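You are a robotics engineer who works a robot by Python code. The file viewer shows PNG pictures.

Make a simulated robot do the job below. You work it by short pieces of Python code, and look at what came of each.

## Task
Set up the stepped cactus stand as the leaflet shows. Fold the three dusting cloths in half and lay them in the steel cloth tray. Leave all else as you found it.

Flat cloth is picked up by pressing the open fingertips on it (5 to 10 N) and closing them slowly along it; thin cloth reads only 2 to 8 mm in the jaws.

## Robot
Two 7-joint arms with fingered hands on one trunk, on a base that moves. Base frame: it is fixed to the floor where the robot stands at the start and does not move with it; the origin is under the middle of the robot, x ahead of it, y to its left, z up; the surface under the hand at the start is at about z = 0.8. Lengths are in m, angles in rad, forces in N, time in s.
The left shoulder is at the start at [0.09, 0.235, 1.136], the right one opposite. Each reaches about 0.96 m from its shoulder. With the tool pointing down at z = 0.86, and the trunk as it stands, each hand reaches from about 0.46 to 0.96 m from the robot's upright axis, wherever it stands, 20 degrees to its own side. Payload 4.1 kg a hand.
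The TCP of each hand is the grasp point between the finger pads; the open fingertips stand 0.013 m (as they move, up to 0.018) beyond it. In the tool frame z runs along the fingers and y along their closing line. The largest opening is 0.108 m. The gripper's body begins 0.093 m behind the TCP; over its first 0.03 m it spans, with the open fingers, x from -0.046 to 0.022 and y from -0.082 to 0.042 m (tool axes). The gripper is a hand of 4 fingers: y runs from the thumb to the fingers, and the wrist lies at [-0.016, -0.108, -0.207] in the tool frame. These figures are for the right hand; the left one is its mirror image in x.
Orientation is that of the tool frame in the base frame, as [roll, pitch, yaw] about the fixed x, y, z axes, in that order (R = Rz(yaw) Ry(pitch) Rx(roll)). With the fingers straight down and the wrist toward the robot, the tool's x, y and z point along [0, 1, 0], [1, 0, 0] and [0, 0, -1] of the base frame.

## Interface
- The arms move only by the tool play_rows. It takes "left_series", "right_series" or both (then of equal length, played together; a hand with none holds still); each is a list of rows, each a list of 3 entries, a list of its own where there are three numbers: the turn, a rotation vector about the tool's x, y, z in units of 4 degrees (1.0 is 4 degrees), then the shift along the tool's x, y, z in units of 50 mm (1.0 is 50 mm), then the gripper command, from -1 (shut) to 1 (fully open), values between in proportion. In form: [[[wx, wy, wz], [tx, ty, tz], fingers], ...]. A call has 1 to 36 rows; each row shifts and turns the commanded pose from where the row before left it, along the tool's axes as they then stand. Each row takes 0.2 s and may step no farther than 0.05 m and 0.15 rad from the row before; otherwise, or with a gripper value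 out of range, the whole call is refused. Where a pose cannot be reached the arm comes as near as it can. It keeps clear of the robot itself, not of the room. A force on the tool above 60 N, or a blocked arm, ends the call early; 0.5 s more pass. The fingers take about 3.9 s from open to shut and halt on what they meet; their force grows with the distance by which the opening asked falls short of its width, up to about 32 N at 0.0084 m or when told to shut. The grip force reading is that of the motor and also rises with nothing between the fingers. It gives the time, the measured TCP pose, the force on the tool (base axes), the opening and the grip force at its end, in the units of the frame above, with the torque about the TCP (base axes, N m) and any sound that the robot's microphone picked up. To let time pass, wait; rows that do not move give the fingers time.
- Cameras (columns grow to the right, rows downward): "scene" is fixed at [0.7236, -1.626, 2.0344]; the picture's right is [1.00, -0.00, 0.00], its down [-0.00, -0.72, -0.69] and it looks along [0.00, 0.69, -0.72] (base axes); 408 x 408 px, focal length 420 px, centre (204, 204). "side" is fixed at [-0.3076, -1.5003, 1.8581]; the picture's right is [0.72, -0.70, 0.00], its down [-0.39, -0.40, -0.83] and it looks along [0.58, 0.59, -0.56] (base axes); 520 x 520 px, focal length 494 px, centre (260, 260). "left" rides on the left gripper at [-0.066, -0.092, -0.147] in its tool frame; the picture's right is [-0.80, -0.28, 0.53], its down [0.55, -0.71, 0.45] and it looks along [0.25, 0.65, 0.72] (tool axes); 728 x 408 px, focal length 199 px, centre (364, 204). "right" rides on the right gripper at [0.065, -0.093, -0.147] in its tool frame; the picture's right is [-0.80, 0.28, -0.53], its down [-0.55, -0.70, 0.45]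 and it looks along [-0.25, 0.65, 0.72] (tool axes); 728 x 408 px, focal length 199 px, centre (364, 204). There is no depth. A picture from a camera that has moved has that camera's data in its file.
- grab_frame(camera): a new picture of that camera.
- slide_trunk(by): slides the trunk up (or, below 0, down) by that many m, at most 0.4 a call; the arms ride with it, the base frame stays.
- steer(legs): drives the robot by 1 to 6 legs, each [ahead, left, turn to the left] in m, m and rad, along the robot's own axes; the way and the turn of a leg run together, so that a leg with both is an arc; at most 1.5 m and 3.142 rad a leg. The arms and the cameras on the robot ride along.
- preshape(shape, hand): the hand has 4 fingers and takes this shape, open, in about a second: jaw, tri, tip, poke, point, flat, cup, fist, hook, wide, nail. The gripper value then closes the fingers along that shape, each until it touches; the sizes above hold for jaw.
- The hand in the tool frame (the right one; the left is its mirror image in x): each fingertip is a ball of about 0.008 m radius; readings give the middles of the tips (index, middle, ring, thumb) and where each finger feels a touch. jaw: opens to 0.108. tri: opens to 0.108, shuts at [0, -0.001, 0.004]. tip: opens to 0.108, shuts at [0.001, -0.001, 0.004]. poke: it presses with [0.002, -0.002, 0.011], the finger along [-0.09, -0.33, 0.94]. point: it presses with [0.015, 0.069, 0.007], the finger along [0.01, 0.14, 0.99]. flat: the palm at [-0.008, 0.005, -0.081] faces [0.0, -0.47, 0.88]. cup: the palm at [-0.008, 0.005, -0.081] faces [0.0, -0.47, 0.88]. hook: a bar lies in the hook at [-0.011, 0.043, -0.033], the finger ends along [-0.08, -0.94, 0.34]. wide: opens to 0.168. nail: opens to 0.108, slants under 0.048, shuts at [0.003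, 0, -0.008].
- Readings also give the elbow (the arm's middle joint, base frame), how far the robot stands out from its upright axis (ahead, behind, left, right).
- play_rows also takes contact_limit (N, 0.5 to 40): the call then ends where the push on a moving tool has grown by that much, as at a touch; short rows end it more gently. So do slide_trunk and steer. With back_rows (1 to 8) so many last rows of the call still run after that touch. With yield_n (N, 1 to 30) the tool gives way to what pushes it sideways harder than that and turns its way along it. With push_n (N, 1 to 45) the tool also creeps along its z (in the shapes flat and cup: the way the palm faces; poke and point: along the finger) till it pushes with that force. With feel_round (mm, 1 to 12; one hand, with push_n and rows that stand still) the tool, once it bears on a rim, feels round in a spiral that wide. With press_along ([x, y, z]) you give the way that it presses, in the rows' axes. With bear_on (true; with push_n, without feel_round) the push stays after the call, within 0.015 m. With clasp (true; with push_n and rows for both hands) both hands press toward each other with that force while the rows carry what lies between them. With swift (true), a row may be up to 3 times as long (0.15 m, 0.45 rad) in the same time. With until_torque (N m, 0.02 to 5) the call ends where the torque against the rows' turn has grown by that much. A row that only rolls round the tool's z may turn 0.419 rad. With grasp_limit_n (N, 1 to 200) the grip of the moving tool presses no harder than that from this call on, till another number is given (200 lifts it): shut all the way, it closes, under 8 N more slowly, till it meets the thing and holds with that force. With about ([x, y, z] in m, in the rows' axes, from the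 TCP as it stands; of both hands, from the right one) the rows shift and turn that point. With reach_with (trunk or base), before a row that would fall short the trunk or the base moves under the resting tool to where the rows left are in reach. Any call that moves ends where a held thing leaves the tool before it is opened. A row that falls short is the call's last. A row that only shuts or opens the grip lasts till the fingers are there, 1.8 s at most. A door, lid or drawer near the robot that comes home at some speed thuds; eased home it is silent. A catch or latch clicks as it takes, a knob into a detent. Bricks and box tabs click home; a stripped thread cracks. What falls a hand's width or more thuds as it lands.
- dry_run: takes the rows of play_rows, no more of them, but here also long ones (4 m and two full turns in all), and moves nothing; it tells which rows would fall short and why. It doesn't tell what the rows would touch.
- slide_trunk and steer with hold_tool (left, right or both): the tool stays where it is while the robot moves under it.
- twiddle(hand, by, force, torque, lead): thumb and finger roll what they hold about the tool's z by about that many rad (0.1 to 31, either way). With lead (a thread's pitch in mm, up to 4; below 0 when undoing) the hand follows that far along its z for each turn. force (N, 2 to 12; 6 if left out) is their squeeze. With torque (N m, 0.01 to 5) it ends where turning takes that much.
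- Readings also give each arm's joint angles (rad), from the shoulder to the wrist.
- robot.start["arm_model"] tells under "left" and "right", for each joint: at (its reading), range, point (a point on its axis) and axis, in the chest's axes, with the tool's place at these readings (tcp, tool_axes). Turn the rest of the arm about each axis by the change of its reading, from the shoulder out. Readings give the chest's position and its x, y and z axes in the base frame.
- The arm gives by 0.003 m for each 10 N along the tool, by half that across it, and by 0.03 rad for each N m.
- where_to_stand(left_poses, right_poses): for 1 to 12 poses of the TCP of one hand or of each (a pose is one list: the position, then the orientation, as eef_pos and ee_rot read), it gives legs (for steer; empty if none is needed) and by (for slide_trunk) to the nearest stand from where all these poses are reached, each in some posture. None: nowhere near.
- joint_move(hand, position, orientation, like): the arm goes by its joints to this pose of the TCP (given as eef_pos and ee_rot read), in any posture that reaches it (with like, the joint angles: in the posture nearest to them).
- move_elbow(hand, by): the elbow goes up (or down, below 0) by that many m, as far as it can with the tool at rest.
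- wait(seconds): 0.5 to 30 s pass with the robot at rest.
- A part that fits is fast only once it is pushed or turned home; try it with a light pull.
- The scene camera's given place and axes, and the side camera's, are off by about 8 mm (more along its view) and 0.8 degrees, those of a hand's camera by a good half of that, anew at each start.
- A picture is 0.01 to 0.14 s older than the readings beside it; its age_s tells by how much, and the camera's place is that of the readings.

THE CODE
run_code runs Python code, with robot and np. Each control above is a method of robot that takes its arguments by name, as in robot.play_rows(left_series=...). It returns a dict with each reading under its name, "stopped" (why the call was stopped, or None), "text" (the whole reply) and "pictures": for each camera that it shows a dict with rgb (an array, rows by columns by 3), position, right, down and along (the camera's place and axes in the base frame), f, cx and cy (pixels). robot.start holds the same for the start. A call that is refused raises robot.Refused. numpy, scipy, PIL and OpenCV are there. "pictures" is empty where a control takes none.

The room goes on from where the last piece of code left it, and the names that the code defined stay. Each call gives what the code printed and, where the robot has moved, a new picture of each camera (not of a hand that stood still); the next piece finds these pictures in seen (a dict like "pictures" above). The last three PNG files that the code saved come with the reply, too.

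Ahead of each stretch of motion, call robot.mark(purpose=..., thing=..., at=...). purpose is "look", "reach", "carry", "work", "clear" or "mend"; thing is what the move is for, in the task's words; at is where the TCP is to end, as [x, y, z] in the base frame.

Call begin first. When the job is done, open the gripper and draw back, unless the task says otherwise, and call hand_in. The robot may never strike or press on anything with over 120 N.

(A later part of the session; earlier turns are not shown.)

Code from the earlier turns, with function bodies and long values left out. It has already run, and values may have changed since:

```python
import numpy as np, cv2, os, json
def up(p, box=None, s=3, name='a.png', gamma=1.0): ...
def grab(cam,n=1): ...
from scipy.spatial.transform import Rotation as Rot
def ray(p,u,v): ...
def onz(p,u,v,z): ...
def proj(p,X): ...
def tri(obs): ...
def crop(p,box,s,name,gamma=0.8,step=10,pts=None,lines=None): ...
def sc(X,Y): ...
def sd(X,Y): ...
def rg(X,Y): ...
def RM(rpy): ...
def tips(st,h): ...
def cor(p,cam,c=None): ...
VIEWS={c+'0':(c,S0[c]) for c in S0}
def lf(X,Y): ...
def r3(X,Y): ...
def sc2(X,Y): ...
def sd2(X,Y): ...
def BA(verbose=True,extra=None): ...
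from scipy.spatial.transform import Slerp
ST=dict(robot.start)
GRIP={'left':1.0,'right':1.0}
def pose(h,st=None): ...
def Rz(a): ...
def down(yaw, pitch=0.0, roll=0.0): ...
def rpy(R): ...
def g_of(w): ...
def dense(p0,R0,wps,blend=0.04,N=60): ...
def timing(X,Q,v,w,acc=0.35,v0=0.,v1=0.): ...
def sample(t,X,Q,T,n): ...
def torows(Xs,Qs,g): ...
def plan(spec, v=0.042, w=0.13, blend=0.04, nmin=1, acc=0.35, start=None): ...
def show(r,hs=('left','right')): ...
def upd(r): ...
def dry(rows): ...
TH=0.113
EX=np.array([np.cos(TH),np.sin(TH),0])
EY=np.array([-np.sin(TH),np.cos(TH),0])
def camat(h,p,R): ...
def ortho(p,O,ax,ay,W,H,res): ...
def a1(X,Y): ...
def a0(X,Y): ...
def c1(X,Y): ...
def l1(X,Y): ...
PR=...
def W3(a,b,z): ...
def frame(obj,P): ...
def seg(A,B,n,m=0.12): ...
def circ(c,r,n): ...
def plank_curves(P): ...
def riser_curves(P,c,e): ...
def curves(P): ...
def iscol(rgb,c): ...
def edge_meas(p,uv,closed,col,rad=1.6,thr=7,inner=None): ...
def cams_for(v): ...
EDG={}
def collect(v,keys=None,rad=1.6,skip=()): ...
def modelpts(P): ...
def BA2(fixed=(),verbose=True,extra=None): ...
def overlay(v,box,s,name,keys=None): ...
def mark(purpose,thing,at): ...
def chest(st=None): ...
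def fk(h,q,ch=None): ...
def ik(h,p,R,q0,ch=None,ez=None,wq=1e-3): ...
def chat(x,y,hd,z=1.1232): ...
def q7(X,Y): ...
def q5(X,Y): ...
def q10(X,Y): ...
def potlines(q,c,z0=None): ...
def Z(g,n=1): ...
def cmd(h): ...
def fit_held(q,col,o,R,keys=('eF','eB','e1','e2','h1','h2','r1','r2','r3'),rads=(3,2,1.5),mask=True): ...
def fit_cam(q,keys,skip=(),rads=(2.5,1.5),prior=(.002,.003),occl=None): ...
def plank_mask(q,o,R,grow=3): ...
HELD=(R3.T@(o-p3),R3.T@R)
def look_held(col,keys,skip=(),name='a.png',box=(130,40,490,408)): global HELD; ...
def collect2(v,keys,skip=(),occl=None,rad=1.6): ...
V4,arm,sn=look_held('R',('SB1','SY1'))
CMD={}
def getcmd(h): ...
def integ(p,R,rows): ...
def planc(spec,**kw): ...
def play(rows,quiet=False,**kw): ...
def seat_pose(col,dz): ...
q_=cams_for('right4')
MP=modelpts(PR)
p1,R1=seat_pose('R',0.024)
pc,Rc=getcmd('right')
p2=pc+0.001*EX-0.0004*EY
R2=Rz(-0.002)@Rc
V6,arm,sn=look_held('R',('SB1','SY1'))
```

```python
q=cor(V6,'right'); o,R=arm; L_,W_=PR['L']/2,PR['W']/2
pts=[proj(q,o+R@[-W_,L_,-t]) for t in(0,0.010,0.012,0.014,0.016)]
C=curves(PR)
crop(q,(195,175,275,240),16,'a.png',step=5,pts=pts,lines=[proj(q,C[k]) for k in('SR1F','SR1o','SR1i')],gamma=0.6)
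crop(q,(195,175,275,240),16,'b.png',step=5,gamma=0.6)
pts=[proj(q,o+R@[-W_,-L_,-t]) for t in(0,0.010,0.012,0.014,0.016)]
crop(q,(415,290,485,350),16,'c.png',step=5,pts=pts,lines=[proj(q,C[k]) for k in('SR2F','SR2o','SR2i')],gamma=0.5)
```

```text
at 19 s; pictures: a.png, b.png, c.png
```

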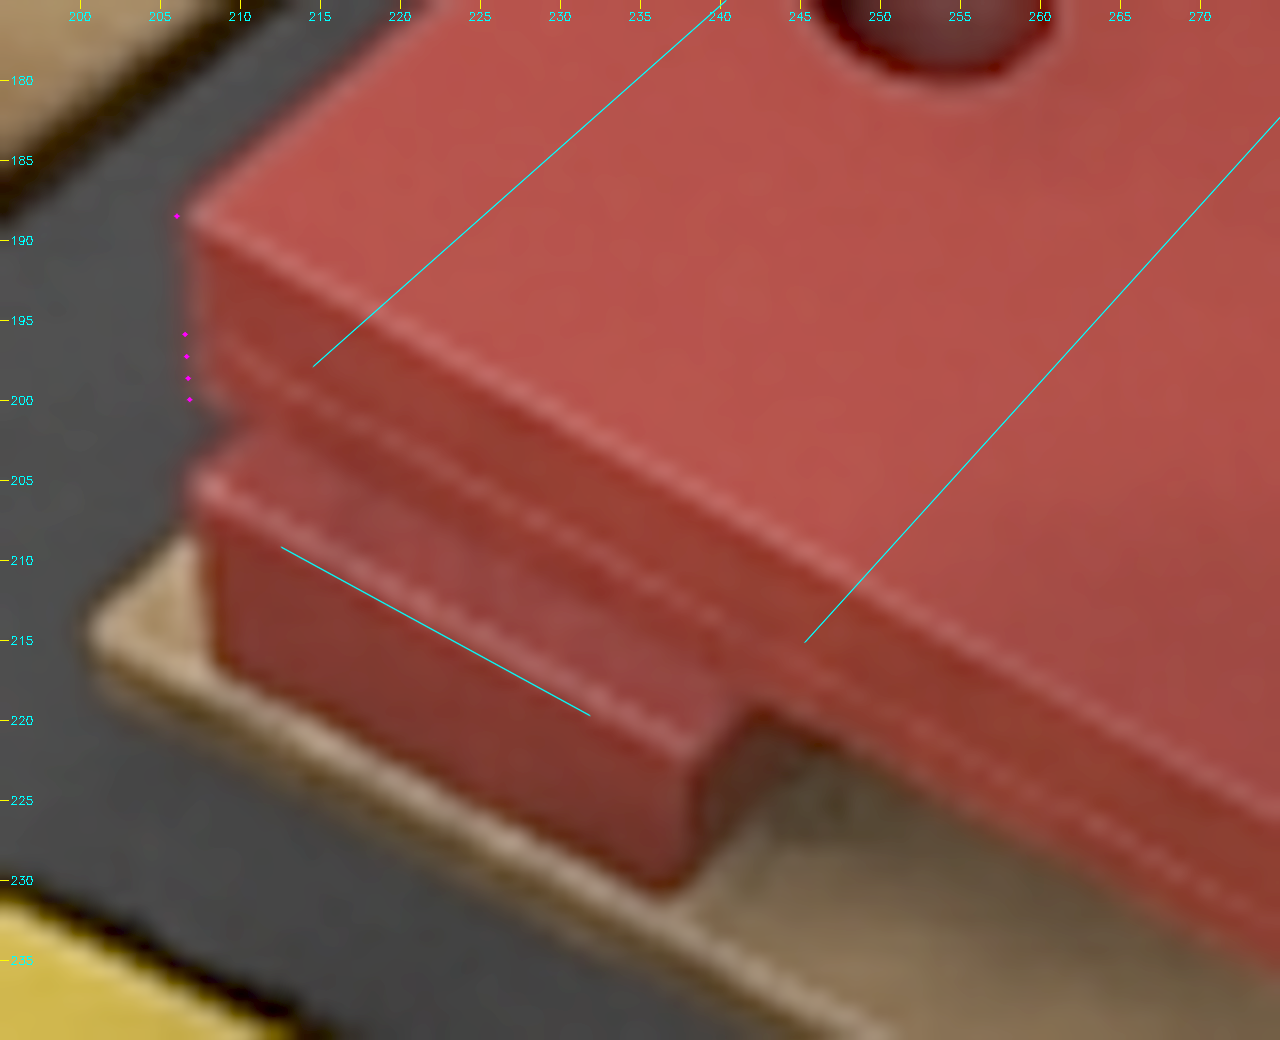

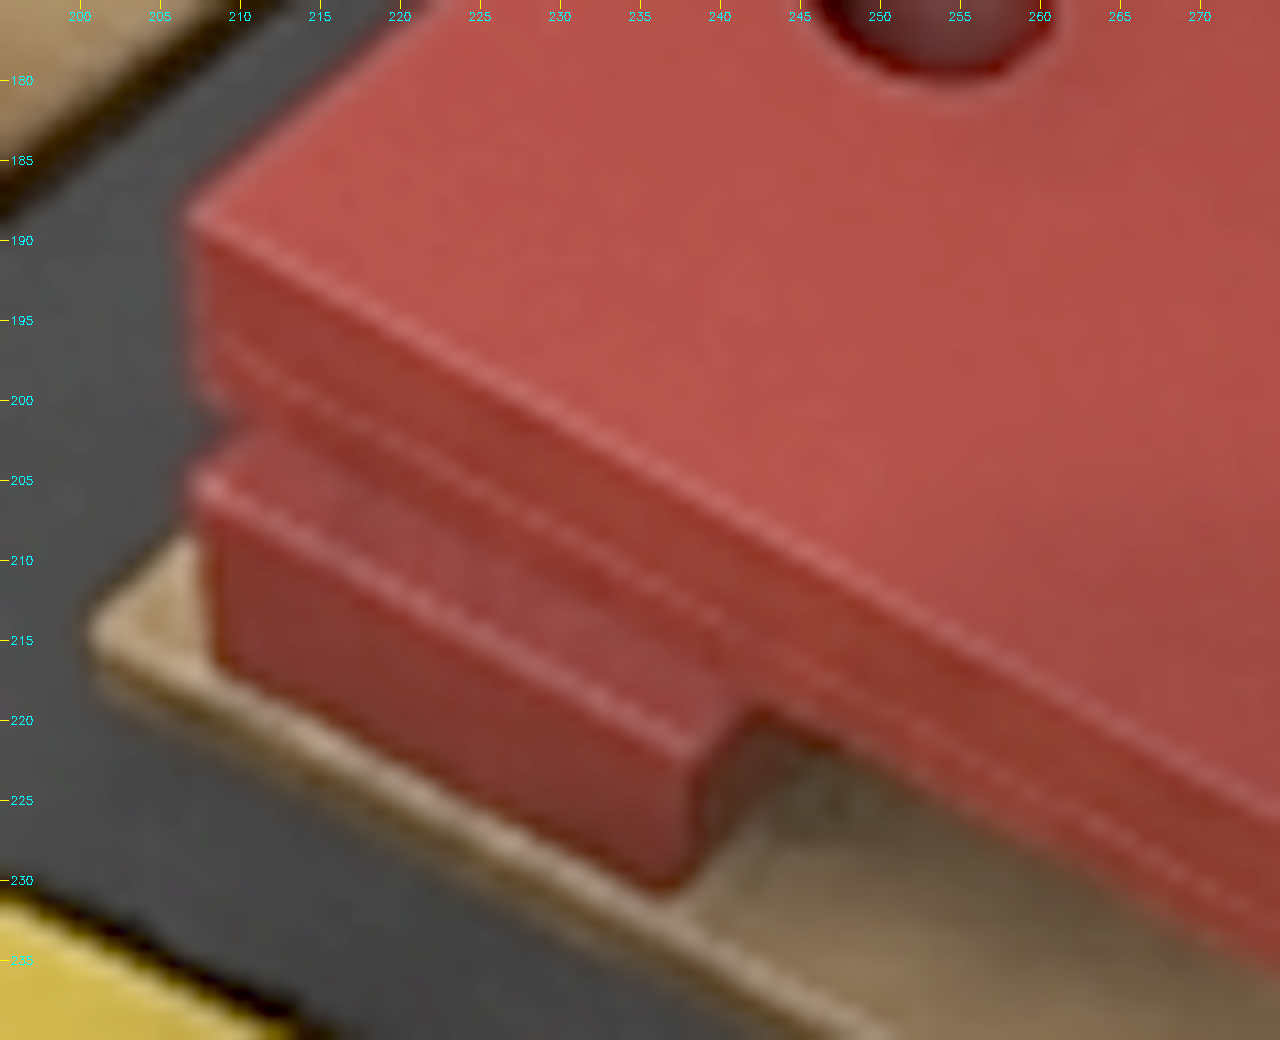

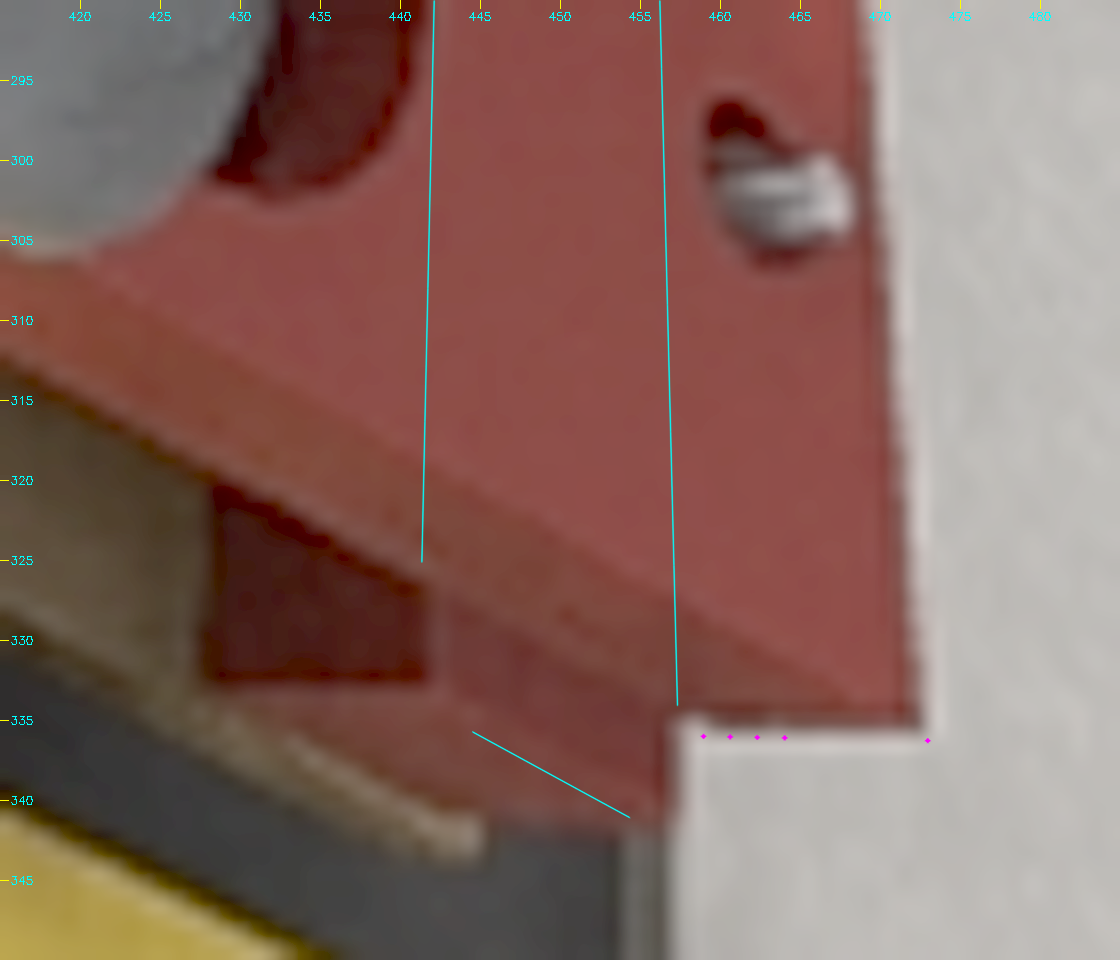

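```python
TP=0.016
def seat_pose(col,dz):
    MP=modelpts(PR); o=(MP[col+'p1']+MP[col+'p2'])/2+[0,0,TP+dz]; Rp=frame('S',PR)[1]
    Rt=Rp@HELD[1].T
    return o-Rt@HELD[0],Rt
def ab(X): return np.round([X@EX,X@EY,X[2]],4)
def set_plank(col,o,R):
    PR[col+'a'],PR[col+'b'],PR[col+'yaw']=float(o@EX),float(o@EY),float(rpy(R)[2]-TH)
PR0=dict(PR)
o,R=frame('Y',PR); oY,RY,n,e,M=fit_held(cor(V6,'right'),'Y',o+0.002*EX,R,rads=(4,3,1.5)); print(ab(oY),rpy(RY),n,e)
set_plank('Y',oY,RY)
pc,Rc=getcmd('right')
mark('clear','red plank',pc+[0,0,0.03])
play({'right_series':Z(g_of(0.069))})
print(ST['right_fingertips'])
ft=np.array(ST['right_fingertips']); fm=ft[:2].mean(0)
Rg=down(TH+PR['Yyaw']); pd=oY-Rg@fm-0.004*EX; pd[2]=0.833
print(pd)
mark('reach','yellow plank',pd)
play(planc({'right':[(pc+[0,0,0.04],Rg),(pd+[0,0,0.04],Rg),(pd,Rg)]},v=0.03,blend=0.025))
```

```text
[ 0.5375 -0.513   0.8162] [ 0.0014 -0.0013  0.119 ] 126 0.13554564479915032
t 20.1 stopped: None
  right [ 0.6684 -0.4355  0.8425] [3.136 0.    1.684] F [1.1, 0.6, -0.4] T [-0.08, 0.15, -0.14] w 0.0691 gf 0.0
   > right joints allow a turn about the tool's z of: [5.76, -0.349]
[[0.0089, 0.0419, 0.0031], [-0.0089, 0.042, 0.0037], [-0.0272, 0.0432, 0.0014], [-0.0052, -0.0428, 0.0038]]
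[ 0.5463 -0.4546  0.833 ]
t 22.5 stopped: None
  right [ 0.5459 -0.4547  0.8335] [-3.138  0.     1.693] F [0.6, 1.6, -0.1] T [-0.3, 0.06, -0.2] w 0.0691 gf 0.0
   > right joints allow a turn about the tool's z of: [5.585, -0.349]
at 23 s; pictures: scene, right, side
```

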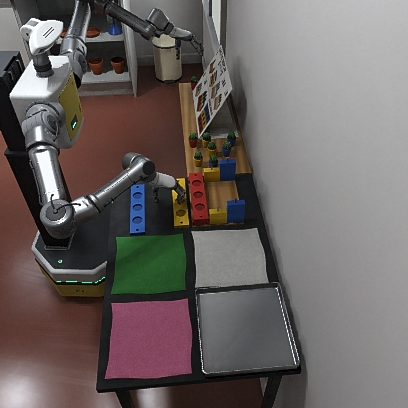

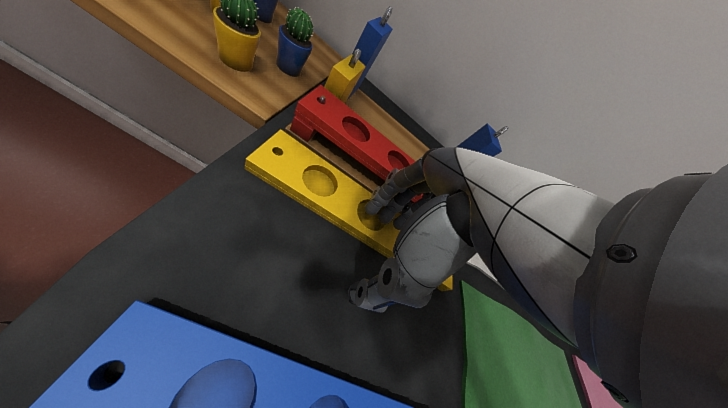

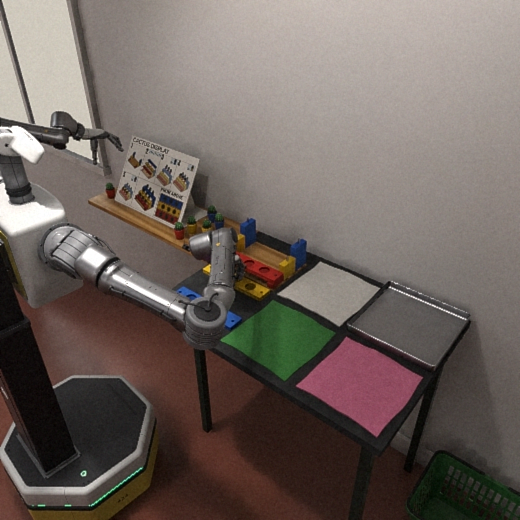

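```python
pc,Rc=getcmd('right')
mark('work','yellow plank',pc-0.03*EX-[0,0,0.008])
r=play(planc({'right':[(pc-[0,0,0.016],None)]},v=0.004,acc=2),contact_limit=5)
print(ST['right_fingertips'])
if r['stopped']:
    rows=[[[0,0,0],[0,-d/0.05,0],GRIP['right']] for d in(0,0.002,0.004,0.006,0.007,0.007,0.005,0.003)]
    r=play({'right_series':rows},push_n=5)
    V7=grab('right',4)
    d=pose('right')[0]-pc; d[2]=0
    oY2,RY2,n,e,M=fit_held(cor(V7,'right'),'Y',oY+d,RY,rads=(8,5,3,1.5)); print(ab(oY2),rpy(RY2),n,e)
    q=cor(V7,'right'); crop(q,(130,40,490,408),4,'a.png',step=20,lines=[proj(q,oY2+v@RY2.T) for v in plank_curves(PR).values()],pts=M)
```

```text
t 23.9 stopped: stopped in row 5 (right hand): the force on the tool changed by as much as was asked; the commanded pose now lies on the row's line, as far along as the tool got
  right [ 0.5458 -0.4543  0.8251] [-3.138  0.     1.693] F [0.4, 1.2, 0.0] T [-0.15, 0.08, -0.24] w 0.0693 gf 0.0
   > right joints allow a turn about the tool's z of: [5.585, -0.349]
   > stopped in row 5 (right hand): the force on the tool changed by as much as was asked; the commanded pose now lies on the row's line, as far along as the tool got
[[0.0089, 0.0419, 0.0031], [-0.0089, 0.042, 0.0037], [-0.0279, 0.043, 0.0004], [-0.0052, -0.0428, 0.0038]]
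t 26.1 stopped: None
  right [ 0.514  -0.458   0.8245] [3.135 0.003 1.695] F [4.8, 1.4, 5.3] T [-0.13, -0.05, -0.03] w 0.0706 gf 0.0
   > right_touch: [[0.0074, 0.0386, 0.0091], [-0.0107, 0.0399, 0.0095], [-0.0318, 0.0416, 0.0093], -]
   > right joints allow a turn about the tool's z of: [5.585, -0.349]
[ 0.5178 -0.5112  0.8161] [ 0.0005 -0.0043  0.2512] 68 0.21365594252246792
at 26 s; pictures: scene, right, side, a.png
```

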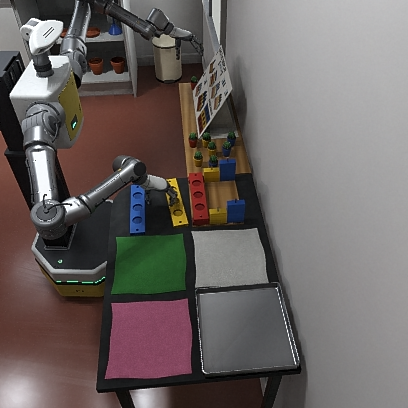

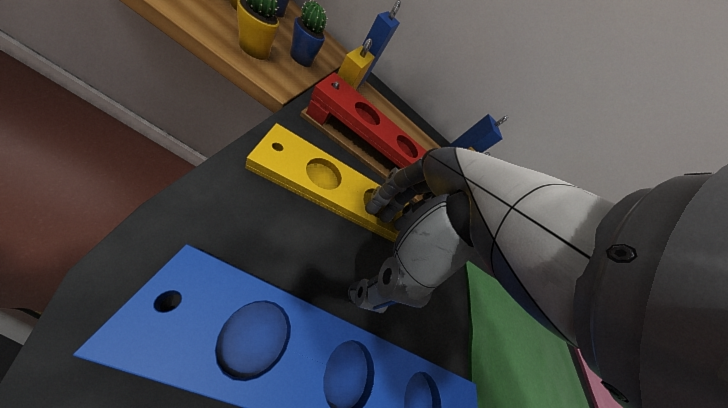

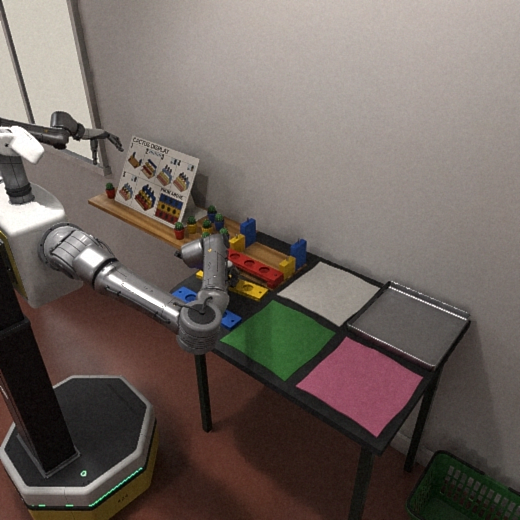

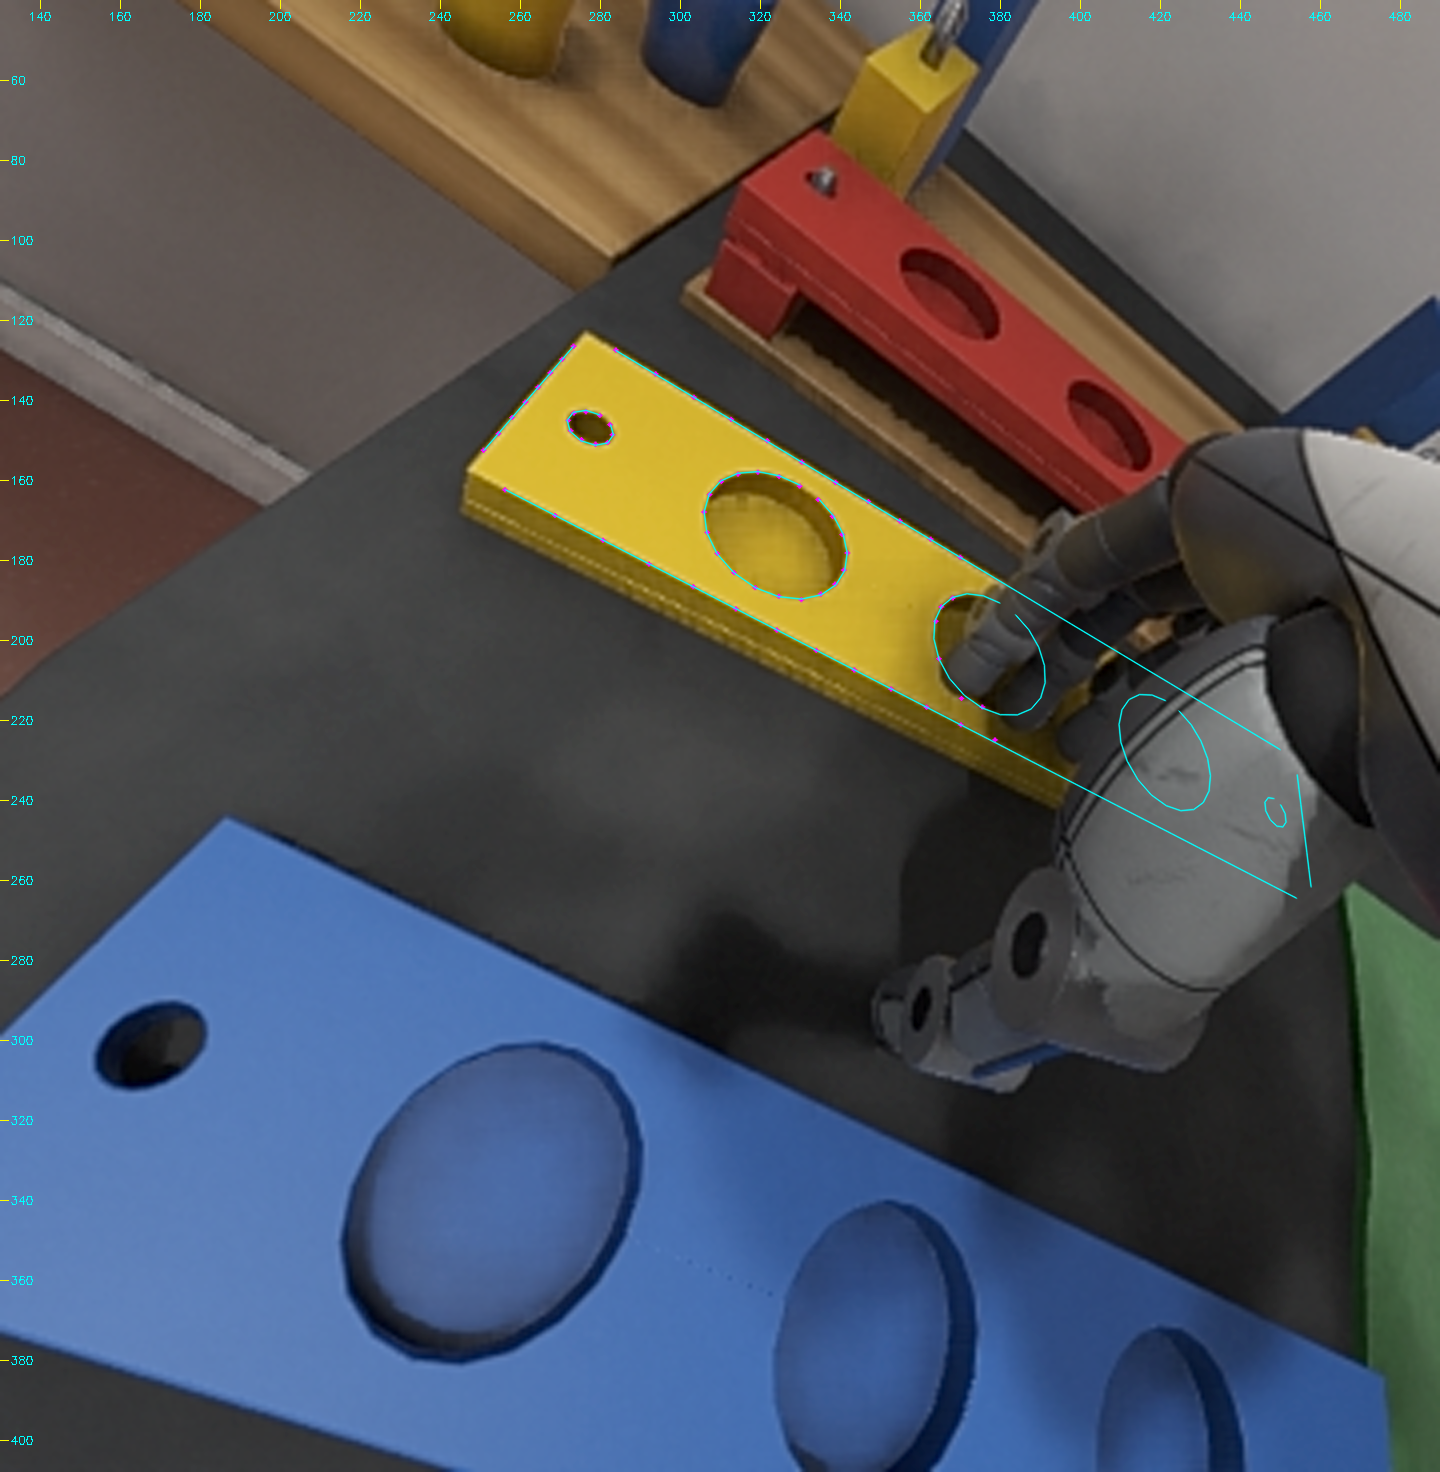

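```python
set_plank('Y',oY2,RY2)
pc,Rc=getcmd('right')
Rg=down(TH+PR['Yyaw']); pg=oY2+Rg@[0.0055,-0.003,0]; pg[2]=0.8145
mark('reach','yellow plank',pg)
play(planc({'right':[(pc+[0,0,0.018],None),(pg+[0,0,0.028],Rg),(pg+[0,0,0.018],Rg)]},v=0.015,blend=0.01,acc=0.6))
r=play(planc({'right':[(pg,Rg)]},v=0.005,acc=2),contact_limit=5)
print(ST['right_fingertips'])
```

```text
t 27.9 stopped: None
  right [ 0.5671 -0.4451  0.8328] [-3.138  0.002  1.826] F [1.6, 0.7, 0.5] T [-0.04, 0.3, 0.02] w 0.0693 gf 0.0
   > right joints allow a turn about the tool's z of: [5.76, -0.175]
t 29.1 stopped: None
  right [ 0.5671 -0.4444  0.8142] [-3.138  0.002  1.826] F [1.3, 0.2, 0.6] T [-0.1, 0.29, 0.03] w 0.0693 gf 0.1
   > right joints allow a turn about the tool's z of: [5.76, -0.175]
[[0.0089, 0.0419, 0.0031], [-0.0105, 0.0423, 0.0038], [-0.0272, 0.042, 0.0002], [-0.0052, -0.0428, 0.0038]]
at 29 s; pictures: scene, right, side
```

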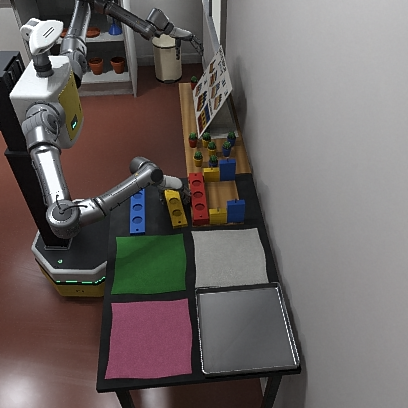

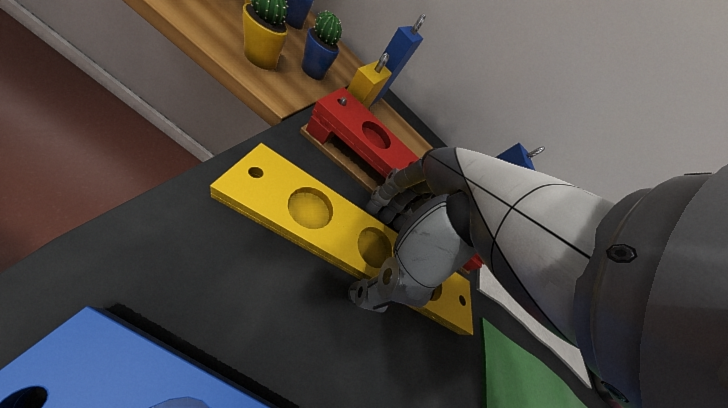

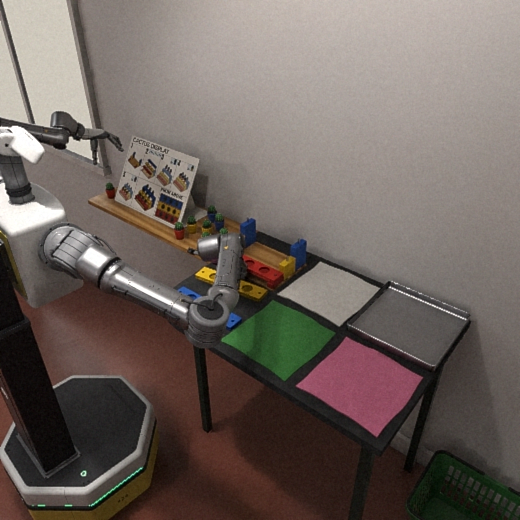

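```python
def look_held(col,keys,skip=(),name='a.png',box=(130,20,490,368),n=3):
    global HELD
    V=grab('right',n); q=cor(V,'right'); p,Rt=pose('right')
    o,R=p+Rt@HELD[0],Rt@HELD[1]
    o,R,n,e,M=fit_held(q,col,o,R); HELD=(Rt.T@(o-p),Rt.T@R)
    print('held',o,rpy(R),n,round(e,2),'in tool',HELD[0])
    qq,x,n2,e2,M2=fit_cam(q,keys,skip,occl=plank_mask(q,o,R,5)); print('cam fix',(x[:3]*1000).round(1),(x[3:]*1000).round(1),n2,round(e2,2))
    Rq=np.stack([q['right'],q['down'],q['along']],1); Rqq=np.stack([qq['right'],qq['down'],qq['along']],1); dR=Rqq@Rq.T
    o2=qq['position']+dR@(o-q['position']); R2=dR@R
    MP=modelpts(PR)
    for e_,s in((1,1),(2,-1)):
        for nm,(oo,RR) in(('arm',(o,R)),('seen',(o2,R2))):
            d=oo+RR@[0,s*PR['hs'],-TP]-MP[col+'p%d'%e_]; print('  hole',e_,nm,'minus peg foot (a,b,z) mm',np.round([d@EX*1000,d@EY*1000,d[2]*1000],1))
    pcs=plank_curves(PR); C=curves(PR)
    crop(q,box,4,name,step=20,lines=[proj(q,o+v@R.T) for v in pcs.values()]+[proj(qq,X) for k,X in C.items() if k.startswith(keys)],pts=np.vstack([M,M2]))
    return V,(o,R),(o2,R2)
def grip_plank(col,o,R):
    global HELD
    r=play({'right_series':Z(-1,1)},grasp_limit_n=25)
    V=grab('right',3); q=cor(V,'right'); p,Rt=pose('right')
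    o,R,n,e,M=fit_held(q,col,o,R,rads=(5,3,1.5)); HELD=(Rt.T@(o-p),Rt.T@R)
    print('gripped',ab(o),rpy(R),n,round(e,2),HELD[0])
    return n>60 and e<0.4 and r['right_grasp_force']>15
ok=grip_plank('Y',oY2,RY2)
if ok:
    pc,Rc=getcmd('right'); p1,R1=seat_pose('Y',0.026)
    up1=pc.copy(); up1[2]=p1[2]+0.012
    rows=planc({'right':[(pc+[0,0,0.04],None),(up1+0.02*EX,Slerp([0,1],Rot.from_matrix([Rc,R1]))(0.4).as_matrix()),(p1+[0,0,0.012]-0.03*EX,R1),(p1,R1)]},v=0.03,blend=0.03,acc=0.25)
    if 'every row' in dry(rows)['text']:
        mark('carry','yellow plank',seat_pose('Y',0)[0])
        play(rows)
        V8,arm,sn=look_held('Y',('SB1','SB2','SR1F'))
```

```text
t 30.6 stopped: None
  right [ 0.5671 -0.4444  0.8146] [-3.14   0.002  1.826] F [1.4, 0.4, 0.9] T [-0.1, 0.3, 0.02] w 0.0464 gf 24.8
   > right_touch: [[0.0083, 0.0268, 0.0032], [-0.0101, 0.0274, 0.0039], [-0.0271, 0.0269, -0.0006], [-0.0027, -0.0287, 0.0025]]
   > right joints allow a turn about the tool's z of: [5.76, -0.175]
gripped [ 0.5142 -0.5112  0.8161] [ 0.0012 -0.0014  0.2474] 97 0.14 [-0.0058 -0.     -0.0015]
12 rows: every row is in reach
right fingertips at the last pose, as now bent (base frame): [[0.763, -0.417, 0.904], [0.765, -0.435, 0.904], [0.768, -0.451, 0.908], [0.698, -0.435, 0.905]]
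t 33.5 stopped: None
  right [ 0.7311 -0.4277  0.9076] [-3.135  0.002  1.688] F [-0.4, 0.3, -0.5] T [-0.06, 0.03, -0.13] w 0.0451 gf 24.7
   > right_touch: [[0.0087, 0.027, 0.0039], [-0.0099, 0.0271, 0.0045], [-0.0277, 0.0274, -0.0006], [-0.0041, -0.0293, 0.0028]]
   > right joints allow a turn about the tool's z of: [2.618, -0.175]
held [ 0.7316 -0.4336  0.9088] [0.0001 0.0031 0.1128] 96 0.14 in tool [-0.0059 -0.0002 -0.0012]
cam fix [ 0.2 -0.3  0.8] [0.6 0.  0.1] 22 0.28
  hole 1 arm minus peg foot (a,b,z) mm [-1.5  0.7 25.5]
  hole 1 seen minus peg foot (a,b,z) mm [-0.7  0.6 25.3]
  hole 2 arm minus peg foot (a,b,z) mm [-0.9  0.7 25.5]
  hole 2 seen minus peg foot (a,b,z) mm [-0.1  0.6 25.2]
at 34 s; pictures: scene, right, side, a.png
```

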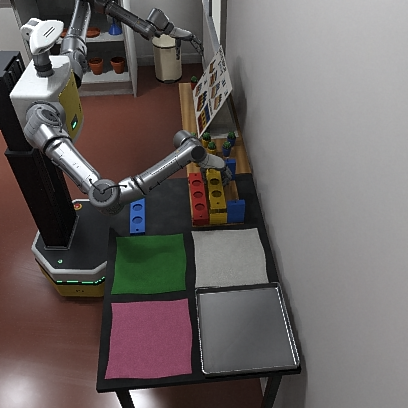

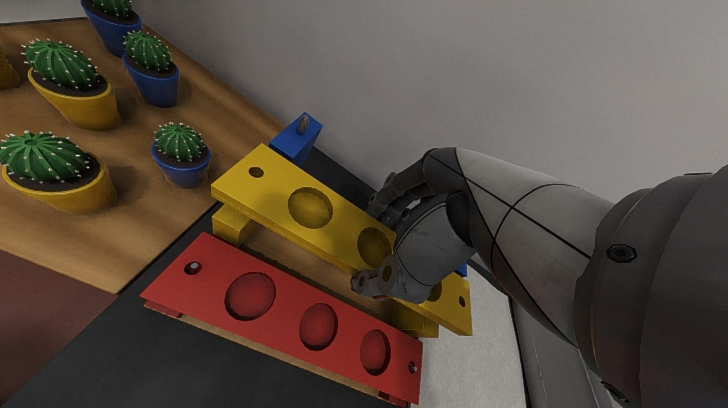

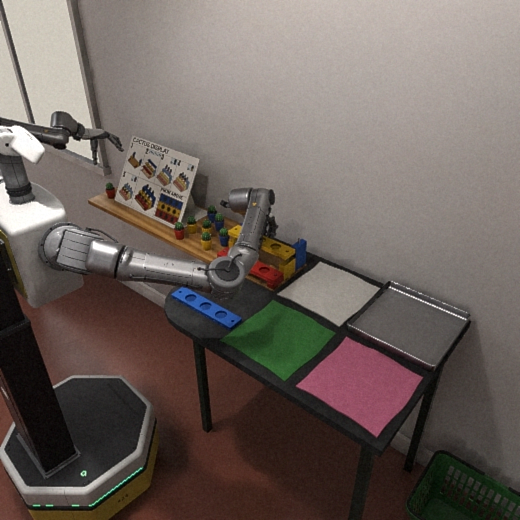

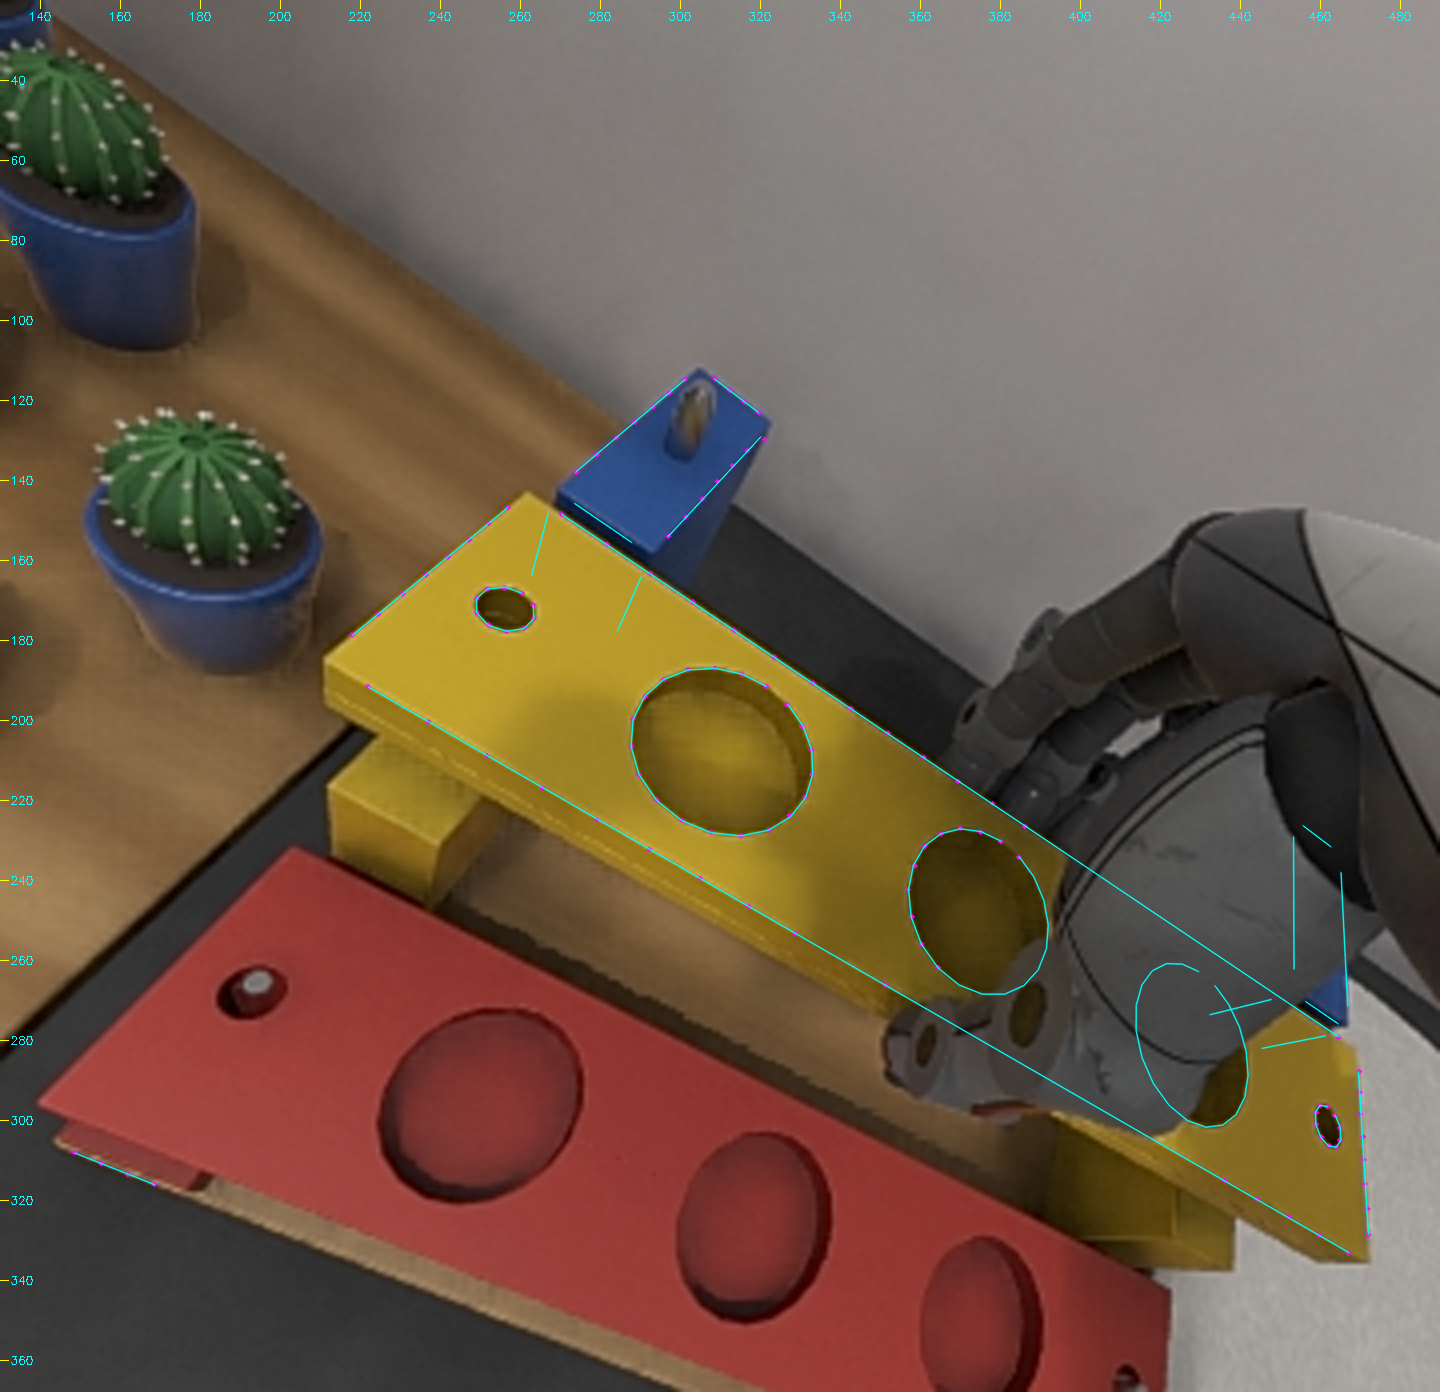

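```python
pc,Rc=getcmd('right')
p2=pc+0.0006*EX-0.0005*EY
r=play(planc({'right':[(p2-[0,0,0.003],None),(p2-[0,0,0.029],None)]},v=0.005,acc=2,blend=0.001),contact_limit=8)
V9,arm,sn=look_held('Y',('SB1','SB2','SR1F'))
SEAT={'R':fit_held(cor(V8,'right'),'R',frame('S',PR)[0]-PR['pitch']*EX+[0,0,TP],Rz(0.122))[:2],'Y':arm}
print(ab(SEAT['R'][0]),rpy(SEAT['R'][1]))
gap=arm[0][2]-TP-(PR['z0']+PR['dz'])
print('gap',gap)
if abs(gap)<0.0015:
    pc,Rc=getcmd('right')
    mark('clear','yellow plank',pc+[0,0,0.03])
    play({'right_series':Z(g_of(0.069))})
    oB,RB=frame('B',PR); Rg=down(TH+PR['Byaw']); pg=oB+Rg@[0.0055,0,0]; pg[2]=0.8145
    rows=planc({'right':[(pc+[0,0,0.045],None),(pg+[0.03,0,0.1],Rg,g_of(0.073)),(pg+[0,0,0.035],Rg),(pg+[0,0,0.02],Rg)]},v=0.04,blend=0.04)
    if 'every row' in dry(rows)['text']:
        mark('reach','blue plank',pg)
        play(rows)
        V=grab('right',3); oB,RB,n,e,M=fit_held(cor(V,'right'),'B',oB,RB,rads=(4,3,1.5)); print(ab(oB),rpy(RB),n,e, ab(frame('B',PR)[0]))
```

```text
t 35.4 stopped: None
  right [ 0.7324 -0.4282  0.8821] [-3.14   0.004  1.688] F [0.2, 0.7, 5.4] T [-0.07, 0.15, -0.21] w 0.0455 gf 24.8
   > right_touch: [[0.0081, 0.0268, 0.0035], [-0.0102, 0.0271, 0.0047], [-0.0269, 0.0275, -0.0004], [-0.0027, -0.0291, 0.0029]]
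   > right joints allow a turn about the tool's z of: [2.618, -0.175]
held [ 0.7326 -0.4339  0.884 ] [0.0012 0.0011 0.1203] 95 0.19 in tool [-0.0057 -0.0005 -0.0019]
cam fix [-0.3  0.5  0.6] [2.3 0.4 1.7] 29 0.3
  hole 1 arm minus peg foot (a,b,z) mm [-1.4  0.3  0.8]
  hole 1 seen minus peg foot (a,b,z) mm [-1.   0.4  0.3]
  hole 2 arm minus peg foot (a,b,z) mm [0.9 0.4 0.5]
  hole 2 seen minus peg foot (a,b,z) mm [ 1.3  0.4 -0.4]
[ 0.6125 -0.5137  0.8439] [0.0013 0.0051 0.1205]
gap 0.0006453094595675335
t 37.4 stopped: None
  right [ 0.7325 -0.4286  0.8822] [-3.138  0.004  1.688] F [0.3, 1.2, 0.3] T [-0.13, 0.15, -0.24] w 0.0691 gf 0.2
   > right joints allow a turn about the tool's z of: [2.618, -0.175]
12 rows: every row is in reach
right fingertips at the last pose, as now bent (base frame): [[0.465, -0.469, 0.831], [0.467, -0.487, 0.831], [0.47, -0.505, 0.835], [0.382, -0.493, 0.832]]
t 40.2 stopped: None
  right [ 0.4237 -0.4828  0.8347] [-3.14  -0.005  1.695] F [0.8, 2.8, 0.3] T [-0.42, 0.11, -0.22] w 0.0722 gf 0.1
   > right joints allow a turn about the tool's z of: [0.524, -0.349]
[ 0.3679 -0.5333  0.8159] [ 0.0005 -0.0002  0.1238] 101 0.13868662479418906 [ 0.3677 -0.5334  0.816 ]
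at 40 s; pictures: scene, right, side, a.png
```

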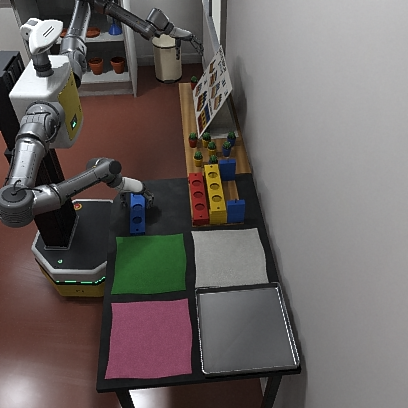

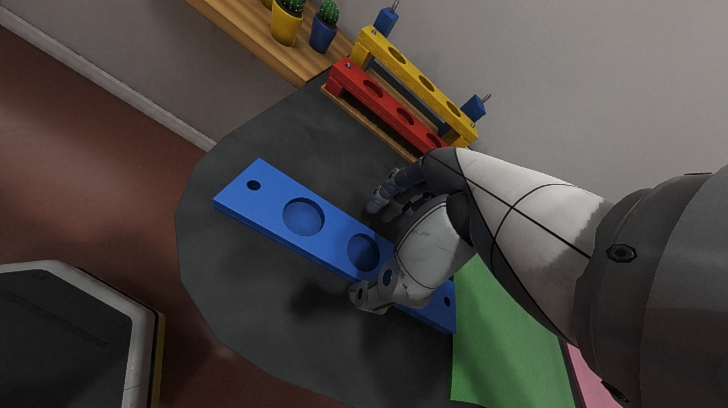

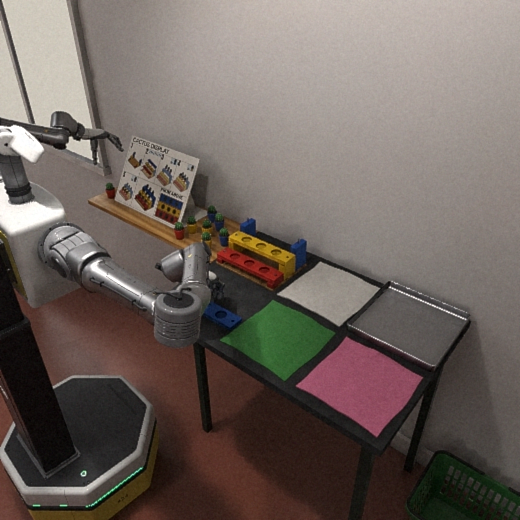

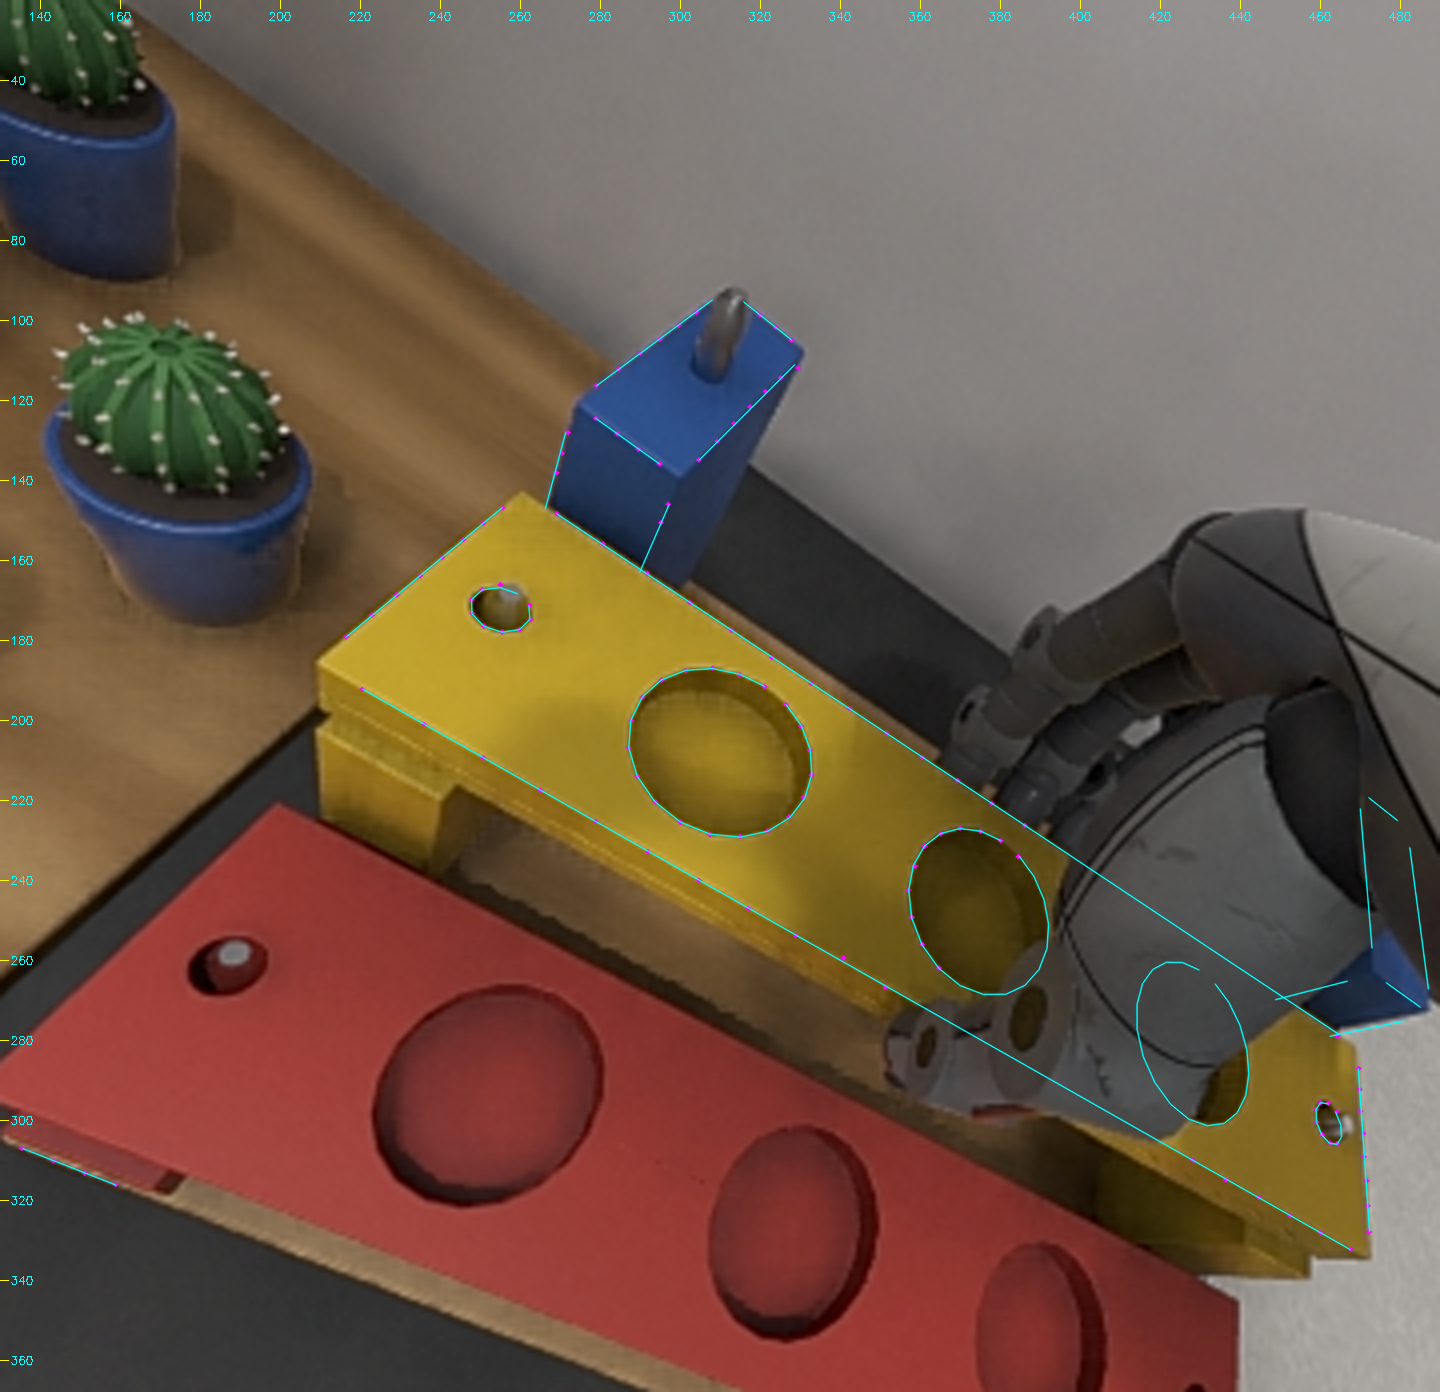

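```python
SEAT['Y']=fit_held(cor(V,'right'),'Y',*arm)[:2] if False else arm
r=play(planc({'right':[(pg,Rg)]},v=0.012,acc=0.8))
ok=grip_plank('B',oB,RB)
if ok:
    pc,Rc=getcmd('right'); p1,R1=seat_pose('B',0.026)
    rows=planc({'right':[(pc+[0,0,0.06],None),(p1+[0,0,0.015]-0.2*EX,R1),(p1+[0,0,0.012]-0.02*EX,R1),(p1,R1)]},v=0.035,blend=[0.04,0.06,0.02],acc=0.25)
    if 'every row' in dry(rows)['text']:
        mark('carry','blue plank',seat_pose('B',0)[0])
        play(rows)
        set_plank('Y',*SEAT['Y']); set_plank('R',*SEAT['R'])
        V10,arm,sn=look_held('B',('SB1F','SB2F','SB1v','SB2v','SY1F'))
```

```text
t 41.0 stopped: None
  right [ 0.4236 -0.4828  0.815 ] [-3.14  -0.003  1.695] F [0.4, 0.3, 0.8] T [-0.11, 0.18, 0.0] w 0.0722 gf 0.0
   > right joints allow a turn about the tool's z of: [0.873, -0.349]
t 42.7 stopped: None
  right [ 0.4236 -0.4824  0.8147] [-3.14  -0.003  1.695] F [1.0, 0.0, 0.7] T [-0.1, 0.26, 0.03] w 0.0469 gf 25.4
   > right_touch: [[0.0087, 0.028, 0.0031], [-0.0088, 0.0275, 0.0037], [-0.0277, 0.0281, -0.0003], [-0.0031, -0.0284, 0.0035]]
   > right joints allow a turn about the tool's z of: [0.873, -0.349]
gripped [ 0.3669 -0.533   0.8162] [ 0.0007 -0.0056  0.1232] 98 0.14 [-0.0059  0.0003 -0.0015]
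16 rows: every row is in reach
right fingertips at the last pose, as now bent (base frame): [[0.828, -0.409, 0.943], [0.831, -0.427, 0.943], [0.833, -0.446, 0.947], [0.765, -0.428, 0.945]]
t 47.2 stopped: None
  right [ 0.7974 -0.4211  0.9479] [-3.135 -0.003  1.681] F [-0.6, 0.2, -1.3] T [-0.02, -0.1, -0.08] w 0.0458 gf 25.7
   > right_touch: [[0.0093, 0.0281, 0.0041], [-0.0101, 0.0289, 0.0033], [-0.0269, 0.0276, -0.0007], [-0.0027, -0.0287, 0.0026]]
   > right joints allow a turn about the tool's z of: [1.92, -0.175]
held [ 0.7985 -0.4273  0.9491] [-0.0037 -0.0054  0.1012] 85 0.16 in tool [-0.0063  0.0003 -0.0013]
cam fix [-0.3 -0.1  0.2] [-0.9  2.3  4.1] 19 0.17
  hole 1 arm minus peg foot (a,b,z) mm [ 0.8 -0.5 25.6]
  hole 1 seen minus peg foot (a,b,z) mm [ 1.3 -0.5 25.4]
  hole 2 arm minus peg foot (a,b,z) mm [-1.4 -0.5 26.4]
  hole 2 seen minus peg foot (a,b,z) mm [-1.9 -0.5 26.1]
at 47 s; pictures: scene, right, side, a.png
```

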